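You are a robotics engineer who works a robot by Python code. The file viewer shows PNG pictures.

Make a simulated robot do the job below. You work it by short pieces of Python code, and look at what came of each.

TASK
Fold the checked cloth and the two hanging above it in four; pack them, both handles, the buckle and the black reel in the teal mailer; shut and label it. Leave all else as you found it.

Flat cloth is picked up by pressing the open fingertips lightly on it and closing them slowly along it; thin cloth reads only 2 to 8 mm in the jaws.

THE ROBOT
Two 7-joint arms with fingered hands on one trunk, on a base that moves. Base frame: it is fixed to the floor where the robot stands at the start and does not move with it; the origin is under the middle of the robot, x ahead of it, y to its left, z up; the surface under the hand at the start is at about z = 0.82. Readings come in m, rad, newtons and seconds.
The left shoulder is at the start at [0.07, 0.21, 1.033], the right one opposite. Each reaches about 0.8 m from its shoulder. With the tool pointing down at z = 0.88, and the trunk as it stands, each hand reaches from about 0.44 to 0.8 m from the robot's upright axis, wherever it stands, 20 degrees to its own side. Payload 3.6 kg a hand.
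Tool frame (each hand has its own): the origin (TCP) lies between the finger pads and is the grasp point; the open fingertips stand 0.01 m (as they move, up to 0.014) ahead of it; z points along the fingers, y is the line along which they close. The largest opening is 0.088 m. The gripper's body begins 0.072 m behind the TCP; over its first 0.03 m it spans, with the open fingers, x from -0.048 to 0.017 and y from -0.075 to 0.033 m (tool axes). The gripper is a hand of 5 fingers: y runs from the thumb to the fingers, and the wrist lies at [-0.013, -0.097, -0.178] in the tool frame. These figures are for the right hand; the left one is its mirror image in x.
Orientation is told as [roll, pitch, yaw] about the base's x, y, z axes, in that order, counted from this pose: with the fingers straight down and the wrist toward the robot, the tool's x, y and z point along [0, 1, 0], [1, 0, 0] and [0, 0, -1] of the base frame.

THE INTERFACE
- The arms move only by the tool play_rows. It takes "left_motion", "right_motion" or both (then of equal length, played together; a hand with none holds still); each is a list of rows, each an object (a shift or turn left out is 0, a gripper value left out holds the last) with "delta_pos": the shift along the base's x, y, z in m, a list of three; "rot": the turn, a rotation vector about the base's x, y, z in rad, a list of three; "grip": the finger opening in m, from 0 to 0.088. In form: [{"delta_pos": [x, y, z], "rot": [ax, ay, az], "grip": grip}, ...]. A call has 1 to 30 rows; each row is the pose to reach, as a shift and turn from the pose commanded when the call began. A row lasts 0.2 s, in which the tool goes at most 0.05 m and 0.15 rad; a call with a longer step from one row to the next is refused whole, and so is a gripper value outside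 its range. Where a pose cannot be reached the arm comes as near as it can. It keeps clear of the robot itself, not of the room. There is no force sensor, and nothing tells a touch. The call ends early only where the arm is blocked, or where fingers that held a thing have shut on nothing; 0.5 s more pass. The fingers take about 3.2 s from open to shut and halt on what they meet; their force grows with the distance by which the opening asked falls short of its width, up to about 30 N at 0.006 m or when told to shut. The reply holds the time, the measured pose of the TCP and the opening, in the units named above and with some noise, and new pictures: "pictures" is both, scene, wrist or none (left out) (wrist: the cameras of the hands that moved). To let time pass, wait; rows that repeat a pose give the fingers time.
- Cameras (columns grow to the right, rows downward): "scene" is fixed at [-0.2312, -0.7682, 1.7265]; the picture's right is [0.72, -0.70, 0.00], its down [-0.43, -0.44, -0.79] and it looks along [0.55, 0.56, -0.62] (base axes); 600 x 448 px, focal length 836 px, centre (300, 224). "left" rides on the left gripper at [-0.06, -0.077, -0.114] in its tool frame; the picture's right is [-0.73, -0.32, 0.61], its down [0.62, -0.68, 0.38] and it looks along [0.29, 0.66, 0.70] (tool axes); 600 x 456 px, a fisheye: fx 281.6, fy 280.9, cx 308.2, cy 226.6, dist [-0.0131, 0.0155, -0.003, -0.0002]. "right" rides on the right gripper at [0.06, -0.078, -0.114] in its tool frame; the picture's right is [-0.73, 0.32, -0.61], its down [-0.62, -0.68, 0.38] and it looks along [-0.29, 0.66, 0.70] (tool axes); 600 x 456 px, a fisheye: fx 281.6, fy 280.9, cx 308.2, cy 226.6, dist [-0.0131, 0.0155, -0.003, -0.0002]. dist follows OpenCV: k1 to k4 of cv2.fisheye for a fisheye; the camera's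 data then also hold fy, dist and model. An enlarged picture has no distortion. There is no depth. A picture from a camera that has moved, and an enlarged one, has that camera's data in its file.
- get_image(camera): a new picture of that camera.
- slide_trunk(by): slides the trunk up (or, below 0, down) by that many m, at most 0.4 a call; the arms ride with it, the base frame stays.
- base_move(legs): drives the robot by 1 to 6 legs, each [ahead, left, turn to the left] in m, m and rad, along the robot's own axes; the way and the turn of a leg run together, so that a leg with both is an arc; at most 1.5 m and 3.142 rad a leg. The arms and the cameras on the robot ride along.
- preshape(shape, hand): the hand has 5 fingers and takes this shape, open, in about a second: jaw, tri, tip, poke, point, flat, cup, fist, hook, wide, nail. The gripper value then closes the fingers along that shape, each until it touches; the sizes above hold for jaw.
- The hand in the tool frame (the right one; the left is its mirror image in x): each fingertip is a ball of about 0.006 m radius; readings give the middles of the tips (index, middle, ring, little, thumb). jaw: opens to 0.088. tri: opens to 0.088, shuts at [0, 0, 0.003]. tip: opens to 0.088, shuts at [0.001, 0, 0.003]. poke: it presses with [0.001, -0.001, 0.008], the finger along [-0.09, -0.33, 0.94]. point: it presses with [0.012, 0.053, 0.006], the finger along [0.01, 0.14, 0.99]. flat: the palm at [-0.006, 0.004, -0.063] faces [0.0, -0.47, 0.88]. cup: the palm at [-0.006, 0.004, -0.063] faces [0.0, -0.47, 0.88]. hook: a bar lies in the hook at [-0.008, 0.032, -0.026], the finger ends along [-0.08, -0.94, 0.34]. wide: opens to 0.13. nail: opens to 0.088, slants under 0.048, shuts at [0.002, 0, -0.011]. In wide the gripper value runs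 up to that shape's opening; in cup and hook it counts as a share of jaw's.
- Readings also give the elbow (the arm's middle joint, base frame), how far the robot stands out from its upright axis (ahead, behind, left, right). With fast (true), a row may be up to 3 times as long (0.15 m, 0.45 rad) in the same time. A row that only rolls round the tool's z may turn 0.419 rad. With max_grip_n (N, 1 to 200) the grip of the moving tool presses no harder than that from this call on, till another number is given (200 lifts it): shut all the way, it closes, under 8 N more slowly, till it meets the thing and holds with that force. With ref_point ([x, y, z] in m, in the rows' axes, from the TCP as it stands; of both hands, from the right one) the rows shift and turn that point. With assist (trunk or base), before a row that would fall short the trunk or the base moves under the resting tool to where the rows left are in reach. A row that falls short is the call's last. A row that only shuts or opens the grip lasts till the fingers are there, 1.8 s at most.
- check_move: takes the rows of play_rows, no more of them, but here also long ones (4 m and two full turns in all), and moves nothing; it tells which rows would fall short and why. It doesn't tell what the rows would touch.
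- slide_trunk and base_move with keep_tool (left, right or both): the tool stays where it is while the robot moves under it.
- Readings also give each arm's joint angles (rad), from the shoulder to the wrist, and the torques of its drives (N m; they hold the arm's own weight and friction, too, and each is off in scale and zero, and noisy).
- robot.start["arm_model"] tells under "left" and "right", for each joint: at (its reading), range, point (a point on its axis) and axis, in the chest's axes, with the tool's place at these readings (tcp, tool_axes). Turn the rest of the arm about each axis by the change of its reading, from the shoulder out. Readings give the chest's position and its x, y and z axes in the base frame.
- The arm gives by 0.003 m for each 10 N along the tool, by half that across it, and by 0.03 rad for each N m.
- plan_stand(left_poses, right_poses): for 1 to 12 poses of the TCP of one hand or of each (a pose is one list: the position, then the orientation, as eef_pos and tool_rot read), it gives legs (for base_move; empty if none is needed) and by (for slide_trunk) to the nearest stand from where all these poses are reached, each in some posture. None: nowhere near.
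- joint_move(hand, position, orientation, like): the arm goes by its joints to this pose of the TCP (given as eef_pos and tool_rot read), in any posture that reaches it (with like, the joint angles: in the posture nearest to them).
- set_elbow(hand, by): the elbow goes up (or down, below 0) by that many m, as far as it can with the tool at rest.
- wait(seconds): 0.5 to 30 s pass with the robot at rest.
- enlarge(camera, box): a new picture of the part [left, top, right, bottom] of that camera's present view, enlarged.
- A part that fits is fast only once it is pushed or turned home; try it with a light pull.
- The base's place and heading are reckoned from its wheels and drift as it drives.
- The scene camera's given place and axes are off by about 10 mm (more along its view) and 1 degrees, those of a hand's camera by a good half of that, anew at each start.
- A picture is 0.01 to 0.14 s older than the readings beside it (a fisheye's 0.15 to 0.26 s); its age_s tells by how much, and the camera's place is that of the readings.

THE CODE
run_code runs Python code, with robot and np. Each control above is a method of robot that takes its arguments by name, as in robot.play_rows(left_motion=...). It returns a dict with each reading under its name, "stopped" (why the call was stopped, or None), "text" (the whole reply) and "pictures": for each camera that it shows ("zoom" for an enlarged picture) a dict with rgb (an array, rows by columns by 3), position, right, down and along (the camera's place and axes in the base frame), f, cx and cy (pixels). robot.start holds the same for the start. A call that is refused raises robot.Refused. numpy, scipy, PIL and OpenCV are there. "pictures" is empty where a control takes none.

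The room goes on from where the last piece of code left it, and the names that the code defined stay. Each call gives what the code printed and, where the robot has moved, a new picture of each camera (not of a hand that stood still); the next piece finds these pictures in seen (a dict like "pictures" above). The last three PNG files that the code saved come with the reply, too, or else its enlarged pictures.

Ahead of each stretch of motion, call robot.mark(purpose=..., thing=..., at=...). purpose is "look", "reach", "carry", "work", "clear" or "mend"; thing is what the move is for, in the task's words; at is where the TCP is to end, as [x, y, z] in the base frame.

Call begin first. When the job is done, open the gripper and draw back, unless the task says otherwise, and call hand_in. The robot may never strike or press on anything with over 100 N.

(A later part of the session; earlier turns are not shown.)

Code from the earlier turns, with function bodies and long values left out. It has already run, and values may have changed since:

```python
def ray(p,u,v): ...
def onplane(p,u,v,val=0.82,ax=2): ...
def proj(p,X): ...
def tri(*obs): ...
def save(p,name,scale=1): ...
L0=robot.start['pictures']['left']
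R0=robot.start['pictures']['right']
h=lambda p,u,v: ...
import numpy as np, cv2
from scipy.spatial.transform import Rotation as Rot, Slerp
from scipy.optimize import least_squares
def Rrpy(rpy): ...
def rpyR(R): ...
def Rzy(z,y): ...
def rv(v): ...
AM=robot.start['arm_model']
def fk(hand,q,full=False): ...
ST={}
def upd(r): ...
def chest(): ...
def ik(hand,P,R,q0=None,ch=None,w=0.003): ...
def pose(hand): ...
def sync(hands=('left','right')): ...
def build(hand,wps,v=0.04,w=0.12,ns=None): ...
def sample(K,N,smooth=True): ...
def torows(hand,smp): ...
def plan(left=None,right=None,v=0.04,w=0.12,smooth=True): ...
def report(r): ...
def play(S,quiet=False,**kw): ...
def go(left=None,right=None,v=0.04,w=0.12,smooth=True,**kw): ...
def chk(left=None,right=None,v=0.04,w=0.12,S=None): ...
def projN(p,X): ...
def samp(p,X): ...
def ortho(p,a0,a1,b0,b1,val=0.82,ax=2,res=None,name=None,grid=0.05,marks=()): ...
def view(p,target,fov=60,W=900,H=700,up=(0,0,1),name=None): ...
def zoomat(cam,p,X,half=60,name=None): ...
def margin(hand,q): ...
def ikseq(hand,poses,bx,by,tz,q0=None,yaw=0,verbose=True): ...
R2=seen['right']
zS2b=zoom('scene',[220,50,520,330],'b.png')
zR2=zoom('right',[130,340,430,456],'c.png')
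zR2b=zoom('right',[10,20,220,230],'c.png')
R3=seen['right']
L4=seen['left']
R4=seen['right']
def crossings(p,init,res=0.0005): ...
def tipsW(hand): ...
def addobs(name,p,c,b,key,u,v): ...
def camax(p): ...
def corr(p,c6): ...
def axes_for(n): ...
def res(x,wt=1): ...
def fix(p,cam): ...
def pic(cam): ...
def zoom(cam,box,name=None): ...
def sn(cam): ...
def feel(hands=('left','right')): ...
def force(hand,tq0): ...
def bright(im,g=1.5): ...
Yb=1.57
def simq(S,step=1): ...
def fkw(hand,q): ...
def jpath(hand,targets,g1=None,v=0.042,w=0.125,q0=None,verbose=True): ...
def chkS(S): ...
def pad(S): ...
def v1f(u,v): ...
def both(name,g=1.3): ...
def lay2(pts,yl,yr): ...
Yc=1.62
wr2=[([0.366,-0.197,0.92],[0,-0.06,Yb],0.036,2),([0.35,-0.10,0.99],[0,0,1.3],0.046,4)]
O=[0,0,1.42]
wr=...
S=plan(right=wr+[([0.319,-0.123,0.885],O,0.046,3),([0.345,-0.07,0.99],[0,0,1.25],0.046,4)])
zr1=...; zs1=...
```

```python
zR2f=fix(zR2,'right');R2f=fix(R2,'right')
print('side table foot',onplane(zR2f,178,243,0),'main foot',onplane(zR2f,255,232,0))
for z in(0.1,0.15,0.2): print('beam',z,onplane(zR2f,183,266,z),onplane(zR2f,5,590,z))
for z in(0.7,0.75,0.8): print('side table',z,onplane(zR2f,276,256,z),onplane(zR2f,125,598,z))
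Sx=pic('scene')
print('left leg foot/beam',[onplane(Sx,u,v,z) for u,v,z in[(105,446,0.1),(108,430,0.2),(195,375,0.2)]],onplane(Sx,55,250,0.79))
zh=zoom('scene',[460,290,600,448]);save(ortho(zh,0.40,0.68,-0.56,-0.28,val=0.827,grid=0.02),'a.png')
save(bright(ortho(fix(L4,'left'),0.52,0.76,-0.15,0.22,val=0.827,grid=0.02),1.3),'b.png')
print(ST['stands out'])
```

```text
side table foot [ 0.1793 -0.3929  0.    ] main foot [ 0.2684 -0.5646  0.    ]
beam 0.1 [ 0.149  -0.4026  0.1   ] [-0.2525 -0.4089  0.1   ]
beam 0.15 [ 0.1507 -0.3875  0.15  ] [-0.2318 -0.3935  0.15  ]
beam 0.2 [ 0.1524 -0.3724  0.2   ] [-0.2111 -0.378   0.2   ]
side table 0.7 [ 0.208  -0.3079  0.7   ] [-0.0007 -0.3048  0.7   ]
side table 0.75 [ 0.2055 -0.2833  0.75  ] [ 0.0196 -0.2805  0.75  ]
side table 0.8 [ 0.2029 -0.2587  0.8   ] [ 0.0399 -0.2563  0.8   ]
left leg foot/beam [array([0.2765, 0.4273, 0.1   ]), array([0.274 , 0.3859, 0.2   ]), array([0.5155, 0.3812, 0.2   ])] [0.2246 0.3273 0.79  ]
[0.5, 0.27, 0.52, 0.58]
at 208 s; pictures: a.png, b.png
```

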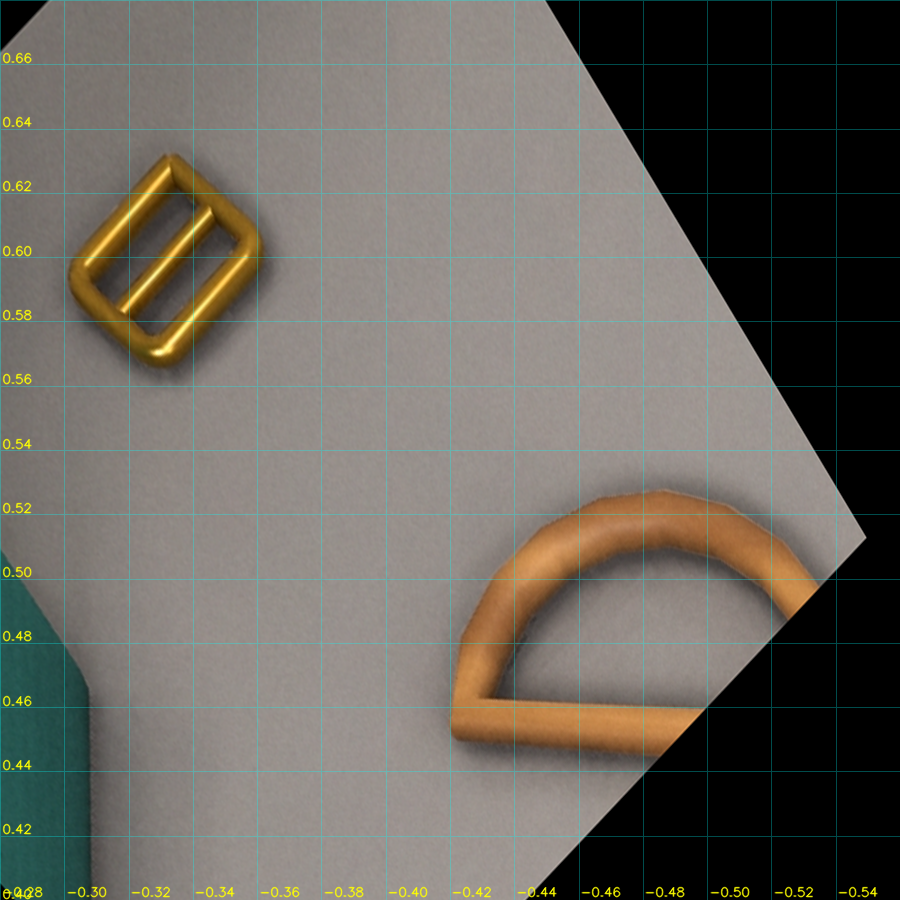

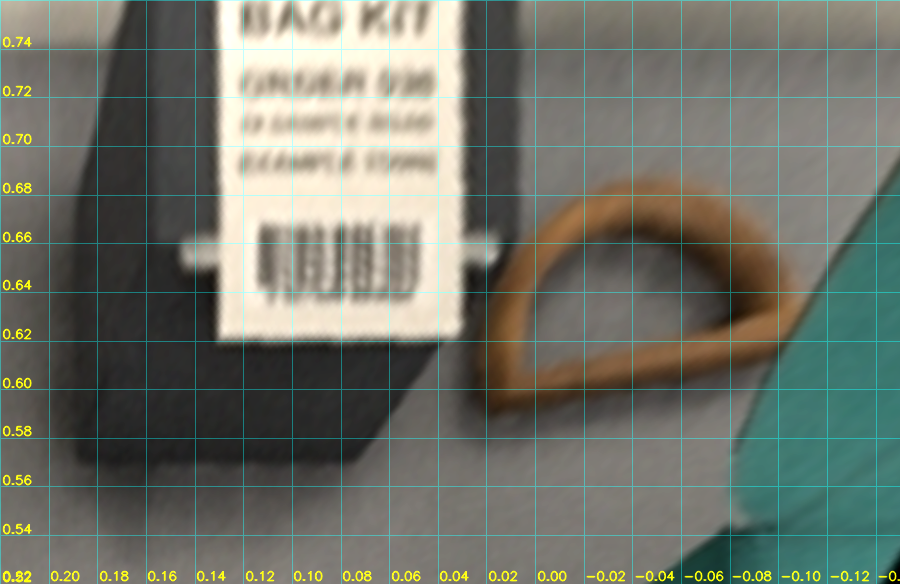

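```python
zS2bf=fix(zS2b,'scene');R0f=fix(R0,'right');R4f=fix(R4,'right');R3f=fix(R3,'right');L0f=fix(L0,'left')
print('flapL tip',tri((zS2bf,97,96),(fix(zR2b,'right'),473,212),(R4f,446,131.5),(R3f,491,124)))
print('flapR tip',tri((zS2bf,499,321),(R0f,370,162.5)))
print('flapR mid',tri((zS2bf,486,397),(R0f,302,212)))
print('foldR',tri((zS2bf,422,240),(R0f,318,40)))
print('foldL',tri((zS2bf,152,94),(L0f,283,163),(fix(zR2b,'right'),586,261)))
save(bright(ortho(zS2bf,0.88,1.22,-0.42,0.12,val=0.467,ax=0,grid=0.02),1.2),'a.png')
save(bright(ortho(R2f,0.88,1.22,-0.42,0.12,val=0.467,ax=0,grid=0.02),1.6),'b.png')
for z in(0.65,0.7,0.75,0.8): print(z,onplane(fix(R0,'right'),*proj(R0,R0['position']+ray(R0,110,455)),z))
```

```text
flapL tip (array([0.4636, 0.0895, 1.0745]), [0.0002, 0.0004, 0.0003, 0.0005])
flapR tip (array([ 0.4708, -0.3696,  1.0729]), [0.0007, 0.0007])
flapR mid (array([ 0.4704, -0.3706,  0.995 ]), [0.0013, 0.0013])
foldR (array([ 0.4716, -0.2901,  1.1071]), [0.0007, 0.0007])
foldL (array([0.4649, 0.0128, 1.1088]), [0.0002, 0.0016, 0.0014])
0.65 [ 0.1289 -0.3893  0.65  ]
0.7 [ 0.1463 -0.3819  0.7   ]
0.75 [ 0.1636 -0.3746  0.75  ]
0.8 [ 0.181  -0.3673  0.8   ]
at 208 s; pictures: a.png, b.png
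```

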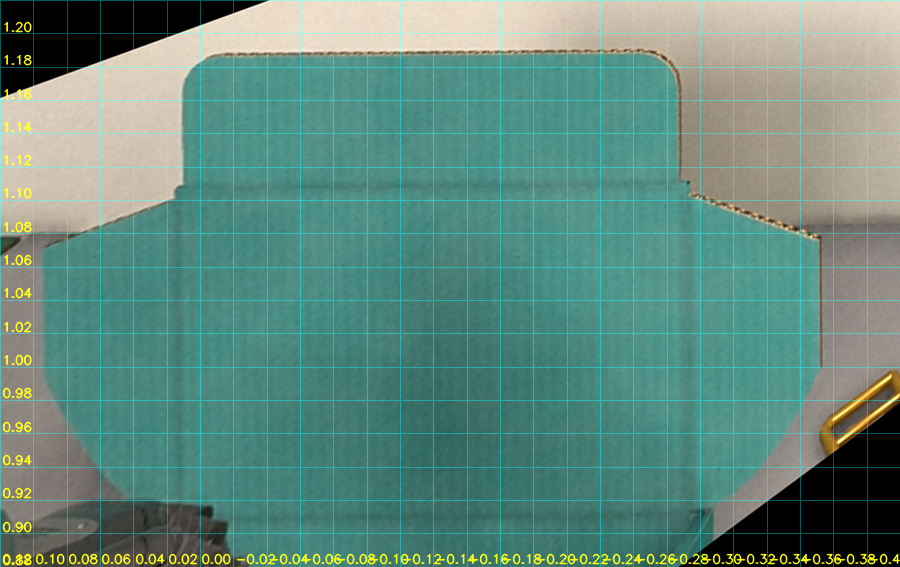

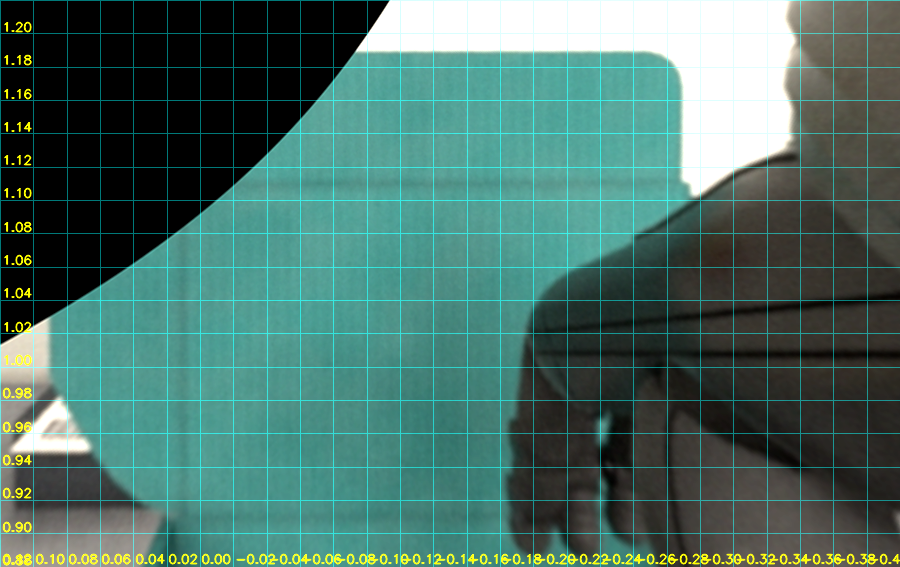

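```python
from matplotlib.path import Path as MPath
def polypts(poly,step=0.012):
    poly=np.array(poly);A,B=np.meshgrid(np.arange(poly[:,0].min(),poly[:,0].max(),step),np.arange(poly[:,1].min(),poly[:,1].max(),step));P=np.c_[A.ravel(),B.ravel()]
    P=P[[cv2.pointPolygonTest((poly*1000).astype(np.float32),(float(a*1000),float(b*1000)),False)>=0 for a,b in P]]
    E=[np.linspace(poly[i],poly[(i+1)%len(poly)],max(2,int(np.linalg.norm(poly[i]-poly[(i+1)%len(poly)])/0.006))) for i in range(len(poly))]
    return np.vstack([P]+E)
lidpoly=[(0.02,0.91),(0.06,0.935),(0.091,0.99),(0.091,1.074),(0.012,1.105),(0.008,1.188),(-0.288,1.188),(-0.292,1.105),(-0.371,1.074),(-0.371,0.995),(-0.34,0.935),(-0.30,0.91)]
lp=polypts(lidpoly);LID=np.c_[np.full(len(lp),0.467),lp]
def boxpts(x0,x1,y0,y1,z0,z1,top=True,step=0.012):
    o=[]
    for x in(x0,x1): p=polypts([(y0,z0),(y1,z0),(y1,z1),(y0,z1)],step);o.append(np.c_[np.full(len(p),x),p])
    for y in(y0,y1): p=polypts([(x0,z0),(x1,z0),(x1,z1),(x0,z1)],step);o.append(np.c_[p[:,0],np.full(len(p),y),p[:,1]])
    if top: p=polypts([(x0,y0),(x1,y0),(x1,y1),(x0,y1)],step);o.append(np.c_[p,np.full(len(p),z1)])
    return np.vstack(o)
OB3=dict(lid=LID,box=boxpts(0.265,0.469,-0.30,0.018,0.82,0.911,False),disp=np.vstack([boxpts(0.572,0.68,0.07,0.188,0.82,0.9),boxpts(0.537,0.575,0.09,0.168,0.893,0.9)]),case=boxpts(0.18,0.51,0.52,0.75,0.82,0.91,step=0.03))
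def segd(X,a,b):
    d=b-a;t=np.clip((X-a)@d/(d@d+1e-12),0,1);return np.linalg.norm(X-a-t[:,None]*d,axis=1)
def caps(hand,P,R,pts,g=0.04):
    m=1 if hand=='right' else -1;T=lambda x,y,z:P+R@np.array([m*x,y,z]);h=g/2+0.007
    c=[('upper',pts[1],pts[3],0.058),('fore',pts[3],pts[5],0.05),('wrist',pts[5],T(-0.013,-0.052,-0.118),0.045),('cam',T(0.06,-0.078,-0.114),T(0.05,-0.09,-0.14),0.022),
       ('thumb',T(0,-h,0.002),T(0,-h-0.028,-0.045),0.011),('thumb2',T(0,-h-0.028,-0.045),T(-0.003,-0.04,-0.09),0.018)]
    for x,dz in((0.005,0),(-0.009,0),(-0.023,-0.003),(-0.037,-0.013)):
        c+=[('fing',T(x,h,0.002+dz),T(x,h+0.012,-0.02+dz/2),0.008),('fing2',T(x,h+0.012,-0.02+dz/2),T(x,0.02,-0.065),0.010),('palm',T(x,0.02,-0.065),T(x*0.7-0.004,-0.035,-0.105),0.016)]
    return c
def clear(hand,P,R,pts,g=0.04,obs=None):
    out={}
    for k,X in (obs or OB3).items():
        best=(9,'')
        for n,a,b,r_ in caps(hand,np.array(P),R,pts,g):
            d=segd(X,a,b).min()-r_
            if d<best[0]: best=(round(float(d),3),n)
        if best[0]<0.05: out[k]=best
    return out
def tryp(hand,P,rpy,ch,q0,g=0.04,obs=None,label=''):
    R=Rrpy(rpy) if np.ndim(rpy)==1 else rpy;q,e,a=ik(hand,P,R,np.array(q0),ch);pts=fk(hand,q,True)[2]@ch[1].T+ch[0]
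    print(label,hand,np.round(P,3),np.round(rpyR(R),2),'e%.3f m%.2f'%(e+0.1*a,margin(hand,q)),q.round(2),'el',pts[3].round(2),clear(hand,P,R,pts,g,obs));return q
qY=[1.5,0.5,-2.1,1.3,0.0,0.4,1.3];qD=[1.5,0.5,-2.1,1.6,0.8,-0.9,1.4]
for bx,by,tz_ in[(0.0,-0.02,1.25),(0.03,-0.02,1.25),(0.03,-0.06,1.2),(0.0,-0.06,1.18)]:
    ch=(np.array([bx,by,tz_]),np.eye(3));print('== stand',bx,by,tz_)
    tryp('left',[0.645,0.005,0.83],[0,0,-0.9],ch,qD,0.03,label='h2 arc')
    tryp('left',[0.625,0.015,0.83],[0,0,-1.5],ch,qY,0.03,label='h2 arc')
    tryp('left',[0.605,-0.012,0.83],[0,0,-0.5],ch,qD,0.03,label='h2 bar')
    tryp('right',[0.453,-0.484,0.83],[0,0,0],ch,qD,0.03,label='h1')
    tryp('right',[0.599,-0.332,0.83],[0,0,0.85],ch,qD,0.06,label='buckle')
    tryp('left',[0.338,0.408,0.845],[0,0,0.5],ch,qD,0.06,label='reel')
```

```text
Traceback (most recent call last):
  File "code89", line 2, in <module>
    from matplotlib.path import Path as MPath
ModuleNotFoundError: No module named 'matplotlib'
at 208 s; pictures: none, as the robot has not moved
```

```python
def polypts(poly,step=0.012):
    poly=np.array(poly);A,B=np.meshgrid(np.arange(poly[:,0].min(),poly[:,0].max(),step),np.arange(poly[:,1].min(),poly[:,1].max(),step));P=np.c_[A.ravel(),B.ravel()]
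    P=P[[cv2.pointPolygonTest((poly*1000).astype(np.float32),(float(a*1000),float(b*1000)),False)>=0 for a,b in P]]
    E=[np.linspace(poly[i],poly[(i+1)%len(poly)],max(2,int(np.linalg.norm(poly[i]-poly[(i+1)%len(poly)])/0.006))) for i in range(len(poly))]
    return np.vstack([P]+E)
lidpoly=[(0.02,0.91),(0.06,0.935),(0.091,0.99),(0.091,1.074),(0.012,1.105),(0.008,1.188),(-0.288,1.188),(-0.292,1.105),(-0.371,1.074),(-0.371,0.995),(-0.34,0.935),(-0.30,0.91)]
lp=polypts(lidpoly);LID=np.c_[np.full(len(lp),0.467),lp]
def boxpts(x0,x1,y0,y1,z0,z1,top=True,step=0.012):
    o=[]
    for x in(x0,x1): p=polypts([(y0,z0),(y1,z0),(y1,z1),(y0,z1)],step);o.append(np.c_[np.full(len(p),x),p])
    for y in(y0,y1): p=polypts([(x0,z0),(x1,z0),(x1,z1),(x0,z1)],step);o.append(np.c_[p[:,0],np.full(len(p),y),p[:,1]])
    if top: p=polypts([(x0,y0),(x1,y0),(x1,y1),(x0,y1)],step);o.append(np.c_[p,np.full(len(p),z1)])
    return np.vstack(o)
OB3=dict(lid=LID,box=boxpts(0.265,0.469,-0.30,0.018,0.82,0.911,False),disp=np.vstack([boxpts(0.572,0.68,0.07,0.188,0.82,0.9),boxpts(0.537,0.575,0.09,0.168,0.893,0.9)]),case=boxpts(0.18,0.51,0.52,0.75,0.82,0.91,step=0.03))
def segd(X,a,b):
    d=b-a;t=np.clip((X-a)@d/(d@d+1e-12),0,1);return np.linalg.norm(X-a-t[:,None]*d,axis=1)
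def caps(hand,P,R,pts,g=0.04):
    m=1 if hand=='right' else -1;T=lambda x,y,z:P+R@np.array([m*x,y,z]);h=g/2+0.007
    c=[('upper',pts[1],pts[3],0.058),('fore',pts[3],pts[5],0.05),('wrist',pts[5],T(-0.013,-0.052,-0.118),0.045),('cam',T(0.06,-0.078,-0.114),T(0.05,-0.09,-0.14),0.022),
       ('thumb',T(0,-h,0.002),T(0,-h-0.028,-0.045),0.011),('thumb2',T(0,-h-0.028,-0.045),T(-0.003,-0.04,-0.09),0.018)]
    for x,dz in((0.005,0),(-0.009,0),(-0.023,-0.003),(-0.037,-0.013)):
        c+=[('fing',T(x,h,0.002+dz),T(x,h+0.012,-0.02+dz/2),0.008),('fing2',T(x,h+0.012,-0.02+dz/2),T(x,0.02,-0.065),0.010),('palm',T(x,0.02,-0.065),T(x*0.7-0.004,-0.035,-0.105),0.016)]
    return c
def clear(hand,P,R,pts,g=0.04,obs=None):
    out={}
    for k,X in (obs or OB3).items():
        best=(9,'')
        for n,a,b,r_ in caps(hand,np.array(P),R,pts,g):
            d=segd(X,a,b).min()-r_
            if d<best[0]: best=(round(float(d),3),n)
        if best[0]<0.05: out[k]=best
    return out
def tryp(hand,P,rpy,ch,q0,g=0.04,obs=None,label=''):
    R=Rrpy(rpy) if np.ndim(rpy)==1 else rpy;q,e,a=ik(hand,P,R,np.array(q0),ch);pts=fk(hand,q,True)[2]@ch[1].T+ch[0]
    print(label,hand,np.round(P,3),np.round(rpyR(R),2),'e%.3f m%.2f'%(e+0.1*a,margin(hand,q)),q.round(2),'el',pts[3].round(2),clear(hand,P,R,pts,g,obs));return q
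qY=[1.5,0.5,-2.1,1.3,0.0,0.4,1.3];qD=[1.5,0.5,-2.1,1.6,0.8,-0.9,1.4]
for bx,by,tz_ in[(0.0,-0.02,1.25),(0.03,-0.02,1.25),(0.03,-0.06,1.2),(0.0,-0.06,1.18)]:
    ch=(np.array([bx,by,tz_]),np.eye(3));print('== stand',bx,by,tz_)
    tryp('left',[0.645,0.005,0.83],[0,0,-0.9],ch,qD,0.03,label='h2 arc')
    tryp('left',[0.625,0.015,0.83],[0,0,-1.5],ch,qY,0.03,label='h2 arc')
    tryp('left',[0.605,-0.012,0.83],[0,0,-0.5],ch,qD,0.03,label='h2 bar')
    tryp('right',[0.453,-0.484,0.83],[0,0,0],ch,qD,0.03,label='h1')
    tryp('right',[0.599,-0.332,0.83],[0,0,0.85],ch,qD,0.06,label='buckle')
    tryp('left',[0.338,0.408,0.845],[0,0,0.5],ch,qD,0.06,label='reel')
```

```text
== stand 0.0 -0.02 1.25
h2 arc left [0.645 0.005 0.83 ] [ 0.   0.  -0.9] e0.001 m0.52 [ 1.09  0.12 -1.41  0.61  1.58 -0.66 -0.61] el [0.34 0.2  1.11] {'lid': (-0.001, 'fore'), 'disp': (0.006, 'wrist')}
h2 arc left [0.625 0.015 0.83 ] [ 0.   0.  -1.5] e0.013 m0.17 [ 1.22 -0.06 -2.29  0.21 -0.2   0.98  1.49] el [0.35 0.15 1.13] {'lid': (-0.006, 'fore'), 'disp': (-0.012, 'thumb2')}
h2 bar left [ 0.605 -0.012  0.83 ] [ 0.   0.  -0.5] e0.000 m0.45 [ 1.37  0.19 -2.12  1.12  0.98 -0.45  0.99] el [0.36 0.23 1.17] {'lid': (-0.036, 'fore'), 'box': (0.029, 'cam'), 'disp': (0.022, 'wrist')}
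h1 right [ 0.453 -0.484  0.83 ] [0. 0. 0.] e0.000 m0.29 [ 1.45  1.34 -2.28  1.58  0.59 -0.21  1.14] el [ 0.16 -0.52  1.22] {}
buckle right [ 0.599 -0.332  0.83 ] [0.   0.   0.85] e0.000 m0.59 [ 0.92  0.74 -1.17  0.89  1.82 -0.82 -1.05] el [ 0.27 -0.42  1.11] {'lid': (-0.007, 'fore'), 'box': (0.047, 'cam')}
reel left [0.338 0.408 0.845] [0.  0.  0.5] e0.000 m0.31 [ 1.36  1.59 -2.25  2.13  0.11 -0.84  1.87] el [0.08 0.5  1.23] {'case': (0.047, 'fing2')}
== stand 0.03 -0.02 1.25
h2 arc left [0.645 0.005 0.83 ] [ 0.   0.  -0.9] e0.000 m0.67 [ 1.13  0.27 -1.61  0.92  1.51 -0.57 -0.32] el [0.37 0.24 1.12] {'lid': (0.021, 'fore'), 'disp': (0.006, 'wrist')}
h2 arc left [0.625 0.015 0.83 ] [ 0.   0.  -1.5] e0.000 m0.21 [ 1.34  0.07 -2.35  0.58 -0.16  0.82  1.52] el [0.39 0.19 1.16] {'lid': (0.025, 'fore'), 'disp': (-0.012, 'thumb2')}
h2 bar left [ 0.605 -0.012  0.83 ] [ 0.   0.  -0.5] e0.000 m0.45 [ 1.38  0.25 -2.12  1.29  0.79 -0.52  1.18] el [0.39 0.24 1.18] {'lid': (-0.026, 'fore'), 'box': (0.029, 'cam'), 'disp': (0.022, 'wrist')}
h1 right [ 0.453 -0.484  0.83 ] [0. 0. 0.] e0.000 m0.35 [ 1.39  1.43 -2.22  1.67  0.48 -0.23  1.18] el [ 0.16 -0.53  1.22] {}
buckle right [ 0.599 -0.332  0.83 ] [0.   0.   0.85] e0.000 m0.68 [ 0.9   0.86 -1.25  1.1   1.83 -0.73 -0.96] el [ 0.28 -0.44  1.12] {'lid': (0.001, 'fore'), 'box': (0.047, 'cam')}
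reel left [0.338 0.408 0.845] [0.  0.  0.5] e0.000 m0.27 [ 1.35  1.67 -2.3   2.19  0.03 -0.84  1.89] el [0.09 0.5  1.23] {'case': (0.047, 'fing2')}
== stand 0.03 -0.06 1.2
h2 arc left [0.645 0.005 0.83 ] [ 0.   0.  -0.9] e0.000 m0.79 [ 1.23  0.43 -1.63  1.14  1.53 -0.63 -0.25] el [0.37 0.25 1.1 ] {'lid': (0.024, 'fore'), 'disp': (0.006, 'wrist')}
h2 arc left [0.625 0.015 0.83 ] [ 0.   0.  -1.5] e0.000 m0.18 [ 1.53  0.23 -2.39  0.87 -0.15  0.77  1.54] el [0.4  0.2  1.17] {'lid': (0.032, 'fore'), 'disp': (-0.012, 'thumb2')}
h2 bar left [ 0.605 -0.012  0.83 ] [ 0.   0.  -0.5] e0.000 m0.44 [ 1.51  0.4  -2.12  1.48  0.86 -0.55  1.12] el [0.39 0.25 1.17] {'lid': (-0.027, 'fore'), 'box': (0.029, 'cam'), 'disp': (0.022, 'wrist')}
h1 right [ 0.453 -0.484  0.83 ] [0. 0. 0.] e0.000 m0.41 [ 1.49  1.53 -2.15  1.91  0.65 -0.45  0.99] el [ 0.13 -0.57  1.18] {}
buckle right [ 0.599 -0.332  0.83 ] [0.   0.   0.85] e0.000 m0.73 [ 1.09  0.93 -1.45  1.33  1.76 -0.68 -0.68] el [ 0.28 -0.5   1.11] {'lid': (0.014, 'cam'), 'box': (0.047, 'cam')}
reel left [0.338 0.408 0.845] [0.  0.  0.5] e0.000 m0.30 [ 1.39  1.89 -2.13  2.21  0.32 -0.74  1.5 ] el [0.03 0.45 1.2 ] {'case': (0.047, 'fing2')}
== stand 0.0 -0.06 1.18
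h2 arc left [0.645 0.005 0.83 ] [ 0.   0.  -0.9] e0.000 m0.68 [ 1.22  0.36 -1.5   0.96  1.58 -0.73 -0.41] el [0.35 0.23 1.08] {'lid': (0.012, 'fore'), 'disp': (0.006, 'wrist')}
h2 arc left [0.625 0.015 0.83 ] [ 0.   0.  -1.5] e0.000 m0.22 [ 1.47  0.14 -2.35  0.59 -0.17  0.95  1.55] el [0.37 0.17 1.13] {'lid': (0.009, 'fore'), 'disp': (-0.012, 'thumb2')}
h2 bar left [ 0.605 -0.012  0.83 ] [ 0.   0.  -0.5] e0.000 m0.48 [ 1.53  0.37 -2.09  1.37  1.05 -0.53  0.92] el [0.36 0.24 1.15] {'lid': (-0.034, 'fore'), 'box': (0.029, 'cam'), 'disp': (0.022, 'wrist')}
h1 right [ 0.453 -0.484  0.83 ] [0. 0. 0.] e0.000 m0.42 [ 1.57  1.48 -2.15  1.86  0.82 -0.48  0.86] el [ 0.12 -0.57  1.16] {}
buckle right [ 0.599 -0.332  0.83 ] [0.   0.   0.85] e0.000 m0.63 [ 1.11  0.85 -1.38  1.2   1.77 -0.78 -0.72] el [ 0.27 -0.48  1.09] {'lid': (0.009, 'fore'), 'box': (0.047, 'cam')}
reel left [0.338 0.408 0.845] [0.  0.  0.5] e0.000 m0.32 [ 1.42  1.84 -2.05  2.19  0.46 -0.79  1.41] el [0.01 0.45 1.17] {'case': (0.047, 'fing2')}
at 208 s; pictures: none, as the robot has not moved
```

```python
def ik3(hand,P,R,q0,ch,j3):
    cp,cR=ch;rg=np.array(AM[hand]['range']);lo=rg[:,0]+0.04;hi=rg[:,1]-0.04;q0=np.clip(q0,lo+1e-3,hi-1e-3);Pc=cR.T@(np.array(P)-cp);Rc=cR.T@R
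    def f(q):
        p,r=fk(hand,q);return np.r_[p-Pc,0.2*Rot.from_matrix(r@Rc.T).as_rotvec(),0.02*(q[2]-j3),0.001*(q-q0)]
    s=least_squares(f,q0,bounds=(lo,hi),max_nfev=25);e=f(s.x);return s.x,np.linalg.norm(e[:6])
A2=np.array([0.599,0.017]);B2=np.array([0.631,-0.102]);M2=(A2+B2)/2;u2=(A2-B2)/np.linalg.norm(A2-B2);n2=np.array([u2[1],-u2[0]]);Rad=0.061
print(M2,u2,n2)
import time
t0=time.time();res_=[]
for bx,by,tz_ in[(0.04,-0.03,1.2),(0.04,0.05,1.2),(0.04,-0.03,1.3)]:
  ch=(np.array([bx,by,tz_]),np.eye(3))
  for th in(0.35,0.6,0.85,1.1):
    rad=u2*np.cos(th)+n2*np.sin(th);G=M2+Rad*rad
    for flip in(1,):
      y0=np.arctan2(-rad[1],-rad[0])
      for yaw in(-1.5,-1.2,-0.9):
        for pit,rol in((0,0),(-0.3,0),(0.2,0),(0,0.25),(0,-0.25)):
            R=Rrpy([rol,pit,yaw]);P=np.r_[G,0.83]
            q,e=ik3('left',P,R,np.array(qY if yaw<-1.3 else qD),ch,-2.0)
            if e>0.003: continue
            pts=fk('left',q,True)[2]+ch[0];cl=clear('left',P,R,pts,0.03,{k:OB3[k] for k in('lid','disp')});mc=min([v[0] for v in cl.values()]+[0.05])
            mis=abs(((yaw-np.arctan2(rad[1],rad[0]))+np.pi/2)%np.pi-np.pi/2)
            res_.append((mc,mis,(bx,by,tz_),th,G.round(3),yaw,pit,rol,q.round(2),cl))
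res_.sort(key=lambda t:-t[0])
print(time.time()-t0)
for t in res_[:12]: print(t)
print()
for t in [t for t in res_ if t[1]<0.45][:12]: print(t)
```

```text
[ 0.615  -0.0425] [-0.2597  0.9657] [0.9657 0.2597]
3.8144314289093018
(0.013, np.float64(1.2581029814821871), (0.04, -0.03, 1.2), 0.85, array([0.649, 0.008]), -0.9, 0.2, 0, array([ 1.43,  0.22, -2.  ,  0.98,  1.82, -0.68, -0.21]), {'lid': (0.021, 'fore'), 'disp': (0.013, 'thumb2')})
(0.013, np.float64(1.5081029814821871), (0.04, -0.03, 1.2), 1.1, array([ 0.66 , -0.002]), -0.9, 0.2, 0, array([ 1.42,  0.15, -2.  ,  0.85,  1.89, -0.7 , -0.29]), {'lid': (0.013, 'fore'), 'disp': (0.023, 'thumb2')})
(0.013, np.float64(1.2581029814821871), (0.04, 0.05, 1.2), 0.85, array([0.649, 0.008]), -0.9, 0.2, 0, array([ 1.39, -0.02, -2.  ,  0.75,  1.85, -0.72, -0.19]), {'lid': (0.023, 'fore'), 'disp': (0.013, 'thumb2')})
(0.012, np.float64(1.2581029814821871), (0.04, 0.05, 1.2), 0.85, array([0.649, 0.008]), -0.9, 0, 0.25, array([ 1.41,  0.13, -2.  ,  1.15,  1.01, -0.54,  0.49]), {'lid': (0.012, 'fore'), 'disp': (0.012, 'wrist')})
(0.011, np.float64(1.2081029814821873), (0.04, -0.03, 1.2), 1.1, array([ 0.66 , -0.002]), -1.2, 0, 0.25, array([ 1.41,  0.31, -2.  ,  1.14,  1.69, -0.39, -0.49]), {'lid': (0.026, 'fore'), 'disp': (0.011, 'wrist')})
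(0.011, np.float64(1.2081029814821873), (0.04, 0.05, 1.2), 1.1, array([ 0.66 , -0.002]), -1.2, 0, 0.25, array([ 1.39,  0.09, -2.  ,  0.97,  1.65, -0.42, -0.38]), {'lid': (0.031, 'fore'), 'disp': (0.011, 'wrist')})
(0.011, np.float64(1.5081029814821871), (0.04, 0.05, 1.2), 1.1, array([ 0.66 , -0.002]), -0.9, 0, 0.25, array([ 1.4 ,  0.08, -2.  ,  1.05,  1.1 , -0.52,  0.4 ]), {'lid': (0.011, 'fore'), 'disp': (0.018, 'wrist')})
(0.008, np.float64(1.2581029814821871), (0.04, -0.03, 1.2), 0.85, array([0.649, 0.008]), -0.9, 0, 0.25, array([ 1.42,  0.35, -2.  ,  1.32,  0.99, -0.5 ,  0.43]), {'lid': (0.008, 'fore'), 'disp': (0.012, 'wrist')})
(0.008, np.float64(1.2081029814821873), (0.04, -0.03, 1.2), 1.1, array([ 0.66 , -0.002]), -1.2, 0.2, 0, array([ 1.39,  0.09, -1.99,  0.68,  2.16, -0.82, -0.82]), {'lid': (0.008, 'fore'), 'disp': (0.017, 'thumb2')})
(0.008, np.float64(1.5081029814821871), (0.04, -0.03, 1.2), 1.1, array([ 0.66 , -0.002]), -0.9, 0, 0, array([ 1.41,  0.29, -2.  ,  1.05,  1.84, -0.45, -0.26]), {'lid': (0.031, 'fore'), 'disp': (0.008, 'wrist')})
(0.008, np.float64(1.5081029814821871), (0.04, 0.05, 1.2), 1.1, array([ 0.66 , -0.002]), -0.9, 0, 0, array([ 1.38,  0.07, -2.  ,  0.88,  1.82, -0.48, -0.16]), {'lid': (0.036, 'fore'), 'disp': (0.008, 'wrist')})
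(0.007, np.float64(0.9581029814821873), (0.04, -0.03, 1.2), 0.85, array([0.649, 0.008]), -1.2, 0.2, 0, array([ 1.41,  0.17, -1.99,  0.83,  2.09, -0.78, -0.74]), {'lid': (0.022, 'fore'), 'disp': (0.007, 'thumb2')})

(-0.002, np.float64(0.40810298148218704), (0.04, -0.03, 1.2), 0.6, array([0.635, 0.015]), -1.5, 0.2, 0, array([ 1.41,  0.17, -2.  ,  0.8 , -0.91,  0.89,  2.02]), {'lid': (0.025, 'fore'), 'disp': (-0.002, 'thumb2')})
(-0.002, np.float64(0.40810298148218704), (0.04, 0.05, 1.2), 0.6, array([0.635, 0.015]), -1.5, 0.2, 0, array([ 1.36, -0.1 , -2.  ,  0.51, -0.88,  0.95,  2.03]), {'lid': (0.021, 'fore'), 'disp': (-0.002, 'thumb2')})
(-0.005, np.float64(0.1581029814821875), (0.04, -0.03, 1.2), 0.35, array([0.62 , 0.018]), -1.5, 0.2, 0, array([ 1.43,  0.23, -2.  ,  0.94, -0.97,  0.84,  2.1 ]), {'lid': (0.031, 'fore'), 'disp': (-0.005, 'thumb2')})
(-0.005, np.float64(0.1581029814821875), (0.04, 0.05, 1.2), 0.35, array([0.62 , 0.018]), -1.5, 0.2, 0, array([ 1.4 ,  0.  , -2.  ,  0.73, -0.95,  0.87,  2.15]), {'lid': (0.034, 'fore'), 'disp': (-0.005, 'thumb2')})
(-0.005, np.float64(0.1581029814821875), (0.04, -0.03, 1.3), 0.35, array([0.62 , 0.018]), -1.5, 0.2, 0, array([ 1.16, -0.  , -2.  ,  0.38, -0.81,  0.89,  1.75]), {'lid': (-0.001, 'fore'), 'disp': (-0.005, 'thumb2')})
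(-0.011, np.float64(0.40810298148218704), (0.04, -0.03, 1.2), 0.6, array([0.635, 0.015]), -1.5, 0, 0.25, array([ 1.42,  0.39, -2.  ,  1.17, -0.97,  0.48,  1.95]), {'lid': (0.046, 'fore'), 'disp': (-0.011, 'thumb2')})
(-0.011, np.float64(0.40810298148218704), (0.04, 0.05, 1.2), 0.6, array([0.635, 0.015]), -1.5, 0, 0.25, array([ 1.4 ,  0.18, -2.01,  1.05, -1.04,  0.47,  2.11]), {'disp': (-0.011, 'thumb2')})
(-0.011, np.float64(0.40810298148218704), (0.04, -0.03, 1.3), 0.6, array([0.635, 0.015]), -1.5, 0, 0.25, array([ 1.18,  0.22, -2.  ,  0.78, -0.66,  0.48,  1.52]), {'lid': (0.028, 'fore'), 'disp': (-0.011, 'thumb2')})
(-0.012, np.float64(0.40810298148218704), (0.04, -0.03, 1.2), 0.6, array([0.635, 0.015]), -1.5, 0, 0, array([ 1.39,  0.25, -2.  ,  0.83, -0.65,  0.82,  1.79]), {'lid': (0.048, 'fore'), 'disp': (-0.012, 'thumb2')})
(-0.012, np.float64(0.40810298148218704), (0.04, 0.05, 1.2), 0.6, array([0.635, 0.015]), -1.5, 0, 0, array([ 1.36,  0.03, -2.  ,  0.65, -0.66,  0.82,  1.86]), {'disp': (-0.012, 'thumb2')})
(-0.013, np.float64(0.1581029814821875), (0.04, -0.03, 1.2), 0.35, array([0.62 , 0.018]), -1.5, 0, 0.25, array([ 1.43,  0.43, -2.01,  1.27, -1.07,  0.45,  2.04]), {'lid': (0.044, 'fore'), 'disp': (-0.013, 'thumb2')})
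(-0.013, np.float64(0.1581029814821875), (0.04, 0.05, 1.2), 0.35, array([0.62 , 0.018]), -1.5, 0, 0.25, array([ 1.41,  0.23, -2.01,  1.15, -1.16,  0.43,  2.23]), {'lid': (0.047, 'cam'), 'disp': (-0.013, 'thumb2')})
at 208 s; pictures: none, as the robot has not moved
```

```python
res_=[];t0=time.time()
G_=[('bar0',M2,n2),('bar+',M2+0.025*u2,n2)]+[('arc%.1f'%th,M2+Rad*(u2*np.cos(th)+n2*np.sin(th)),u2*np.cos(th)+n2*np.sin(th)) for th in(1.57,1.9,2.2,2.5)]
for bx,by,tz_ in[(0.05,-0.03,1.25),(0.05,-0.03,1.38),(0.10,-0.03,1.25),(0.10,-0.03,1.38),(0.15,-0.03,1.3),(0.15,-0.03,1.39),(0.10,-0.10,1.3)]:
  ch=(np.array([bx,by,tz_]),np.eye(3));loc=[]
  for nm,G,rad in G_:
    y0=np.arctan2(rad[1],rad[0])
    for dy in(-0.45,0):
        for pit,rol in((0,0),(0.25,0),(0.25,-0.3),(0,-0.3)):
            R=Rrpy([rol,pit,y0+dy]);P=np.r_[G,0.83]
            q,e=ik3('left',P,R,np.array([1.4,0.2,-2.0,1.1,1.2,-0.5,0.5]),ch,-2.0)
            if e>0.003: continue
            pts=fk('left',q,True)[2]+ch[0];cl=clear('left',P,R,pts,0.03,{k:OB3[k] for k in('lid','disp')});mc=min([v[0] for v in cl.values()]+[0.05])
            loc.append((mc,nm,G.round(3),round(y0+dy,2),dy,pit,rol,q.round(2),cl))
  loc.sort(key=lambda t:-t[0]);print('==',bx,by,tz_)
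  for t in loc[:4]: print('  ',t)
print(time.time()-t0)
```

```text
== 0.05 -0.03 1.25
   (0.007, 'arc1.6', array([ 0.674, -0.027]), np.float64(-0.19), -0.45, 0, -0.3, array([ 1.28,  0.22, -2.  ,  1.01,  1.04, -0.38,  1.21]), {'lid': (0.007, 'fore'), 'disp': (0.011, 'wrist')})
   (0.005, 'bar+', array([ 0.609, -0.018]), np.float64(-0.19), -0.45, 0.25, -0.3, array([ 1.33,  0.3 , -2.  ,  1.22,  1.29, -0.58,  1.09]), {'lid': (0.005, 'fore'), 'disp': (0.016, 'wrist')})
   (0.003, 'arc1.9', array([ 0.676, -0.047]), np.float64(-0.52), -0.45, 0, -0.3, array([ 1.25,  0.11, -2.  ,  0.74,  2.11, -0.37, -0.09]), {'lid': (0.003, 'fore'), 'disp': (0.018, 'wrist')})
   (0.002, 'arc1.6', array([ 0.674, -0.027]), np.float64(-0.19), -0.45, 0.25, -0.3, array([ 1.28,  0.07, -2.  ,  0.69,  1.8 , -0.59,  0.54]), {'lid': (0.002, 'fore'), 'disp': (0.022, 'wrist')})
== 0.05 -0.03 1.38
   (-0.023, 'bar+', array([ 0.609, -0.018]), np.float64(-0.19), -0.45, 0.25, -0.3, array([ 0.99,  0.01, -2.  ,  0.51,  1.77, -0.39,  0.44]), {'lid': (-0.023, 'fore'), 'disp': (0.016, 'wrist')})
   (-0.032, 'bar+', array([ 0.609, -0.018]), np.float64(-0.19), -0.45, 0.25, 0, array([ 1.  , -0.09, -2.  ,  0.48,  1.25, -0.58,  0.76]), {'lid': (-0.032, 'fore'), 'disp': (0.042, 'palm')})
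   (-0.032, 'bar+', array([ 0.609, -0.018]), np.float64(-0.19), -0.45, 0, -0.3, array([ 0.98,  0.16, -1.99,  0.82,  0.46, -0.23,  1.64]), {'lid': (-0.032, 'fore'), 'disp': (0.006, 'wrist')})
   (-0.036, 'bar+', array([ 0.609, -0.018]), np.float64(0.26), 0, 0.25, -0.3, array([ 1.01,  0.06, -2.  ,  0.74,  0.95, -0.51,  1.65]), {'lid': (-0.036, 'fore'), 'disp': (0.012, 'palm')})
== 0.1 -0.03 1.25
   (0.035, 'arc1.9', array([ 0.676, -0.047]), np.float64(-0.52), -0.45, 0.25, -0.3, array([ 1.3 ,  0.13, -2.  ,  0.88,  1.87, -0.6 ,  0.25]), {'lid': (0.038, 'fore'), 'disp': (0.035, 'wrist')})
   (0.031, 'arc1.9', array([ 0.676, -0.047]), np.float64(-0.07), 0, 0.25, -0.3, array([ 1.32,  0.19, -2.  ,  1.1 ,  1.26, -0.61,  1.24]), {'lid': (0.031, 'fore'), 'disp': (0.038, 'wrist')})
   (0.029, 'arc2.2', array([ 0.672, -0.064]), np.float64(-0.82), -0.45, 0, -0.3, array([ 1.27,  0.17, -1.99,  0.91,  2.25, -0.43, -0.42]), {'lid': (0.038, 'fore'), 'disp': (0.029, 'wrist')})
   (0.029, 'arc2.2', array([ 0.672, -0.064]), np.float64(-0.37), 0, 0.25, -0.3, array([ 1.31,  0.12, -2.  ,  0.96,  1.63, -0.57,  0.63]), {'lid': (0.029, 'fore')})
== 0.1 -0.03 1.38
   (0.005, 'bar+', array([ 0.609, -0.018]), np.float64(-0.19), -0.45, 0.25, -0.3, array([ 1.02,  0.2 , -2.  ,  0.97,  1.06, -0.4 ,  1.15]), {'lid': (0.005, 'fore'), 'disp': (0.016, 'wrist')})
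   (0.003, 'arc1.6', array([ 0.674, -0.027]), np.float64(0.26), 0, 0.25, -0.3, array([ 0.99, -0.03, -2.  ,  0.54,  1.14, -0.47,  1.45]), {'lid': (0.003, 'fore'), 'disp': (0.021, 'palm')})
   (-0.0, 'bar0', array([ 0.615, -0.042]), np.float64(-0.19), -0.45, 0.25, -0.3, array([ 1.02,  0.12, -2.  ,  0.87,  1.14, -0.41,  1.09]), {'lid': (-0.0, 'fore'), 'disp': (0.033, 'wrist')})
   (-0.001, 'arc1.6', array([ 0.674, -0.027]), np.float64(-0.19), -0.45, 0, -0.3, array([ 0.97,  0.07, -2.  ,  0.66,  0.76, -0.18,  1.35]), {'lid': (-0.001, 'fore'), 'disp': (0.011, 'wrist')})
== 0.15 -0.03 1.3
   (0.05, 'arc1.6', array([ 0.674, -0.027]), np.float64(-0.19), -0.45, 0.25, 0, array([ 1.23,  0.17, -2.  ,  1.2 ,  0.95, -0.83,  1.25]), {})
   (0.05, 'arc1.9', array([ 0.676, -0.047]), np.float64(-0.52), -0.45, 0.25, 0, array([ 1.23,  0.13, -2.  ,  1.12,  1.1 , -0.7 ,  0.82]), {})
   (0.05, 'arc2.2', array([ 0.672, -0.064]), np.float64(-0.82), -0.45, 0.25, 0, array([ 1.22,  0.09, -2.  ,  1.05,  1.31, -0.63,  0.37]), {})
   (0.05, 'arc2.2', array([ 0.672, -0.064]), np.float64(-0.82), -0.45, 0.25, -0.3, array([ 1.19,  0.09, -2.  ,  0.85,  1.97, -0.6 , -0.13]), {})
== 0.15 -0.03 1.39
   (0.038, 'arc1.6', array([ 0.674, -0.027]), np.float64(-0.19), -0.45, 0.25, 0, array([ 1.  ,  0.  , -2.  ,  0.75,  0.98, -0.63,  1.07]), {'lid': (0.038, 'fore')})
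   (0.038, 'arc1.9', array([ 0.676, -0.047]), np.float64(-0.07), 0, 0.25, -0.3, array([ 0.98,  0.05, -2.  ,  0.75,  1.11, -0.41,  1.22]), {'lid': (0.038, 'fore'), 'disp': (0.038, 'wrist')})
   (0.036, 'arc1.9', array([ 0.676, -0.047]), np.float64(-0.52), -0.45, 0.25, 0, array([ 0.98, -0.07, -2.  ,  0.6 ,  1.26, -0.52,  0.5 ]), {'lid': (0.036, 'fore')})
   (0.035, 'arc1.9', array([ 0.676, -0.047]), np.float64(-0.52), -0.45, 0.25, -0.3, array([ 0.94, -0.09, -2.  ,  0.36,  2.14, -0.49, -0.22]), {'lid': (0.036, 'fore'), 'disp': (0.035, 'wrist')})
== 0.1 -0.1 1.3
   (0.026, 'arc1.9', array([ 0.676, -0.047]), np.float64(-0.52), -0.45, 0.25, -0.3, array([ 1.2 ,  0.22, -2.  ,  0.78,  2.04, -0.56, -0.05]), {'lid': (0.026, 'fore'), 'disp': (0.035, 'wrist')})
   (0.024, 'arc1.6', array([ 0.674, -0.027]), np.float64(-0.19), -0.45, 0.25, 0, array([ 1.24,  0.25, -2.  ,  1.05,  1.13, -0.7 ,  0.96]), {'lid': (0.024, 'fore')})
   (0.024, 'arc1.9', array([ 0.676, -0.047]), np.float64(-0.52), -0.45, 0.25, 0, array([ 1.23,  0.2 , -2.  ,  0.96,  1.36, -0.61,  0.46]), {'lid': (0.024, 'fore')})
   (0.022, 'arc1.6', array([ 0.674, -0.027]), np.float64(-0.19), -0.45, 0.25, -0.3, array([ 1.22,  0.34, -2.  ,  1.02,  1.51, -0.46,  0.74]), {'lid': (0.029, 'fore'), 'disp': (0.022, 'wrist')})
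6.597498416900635
at 208 s; pictures: none, as the robot has not moved
```

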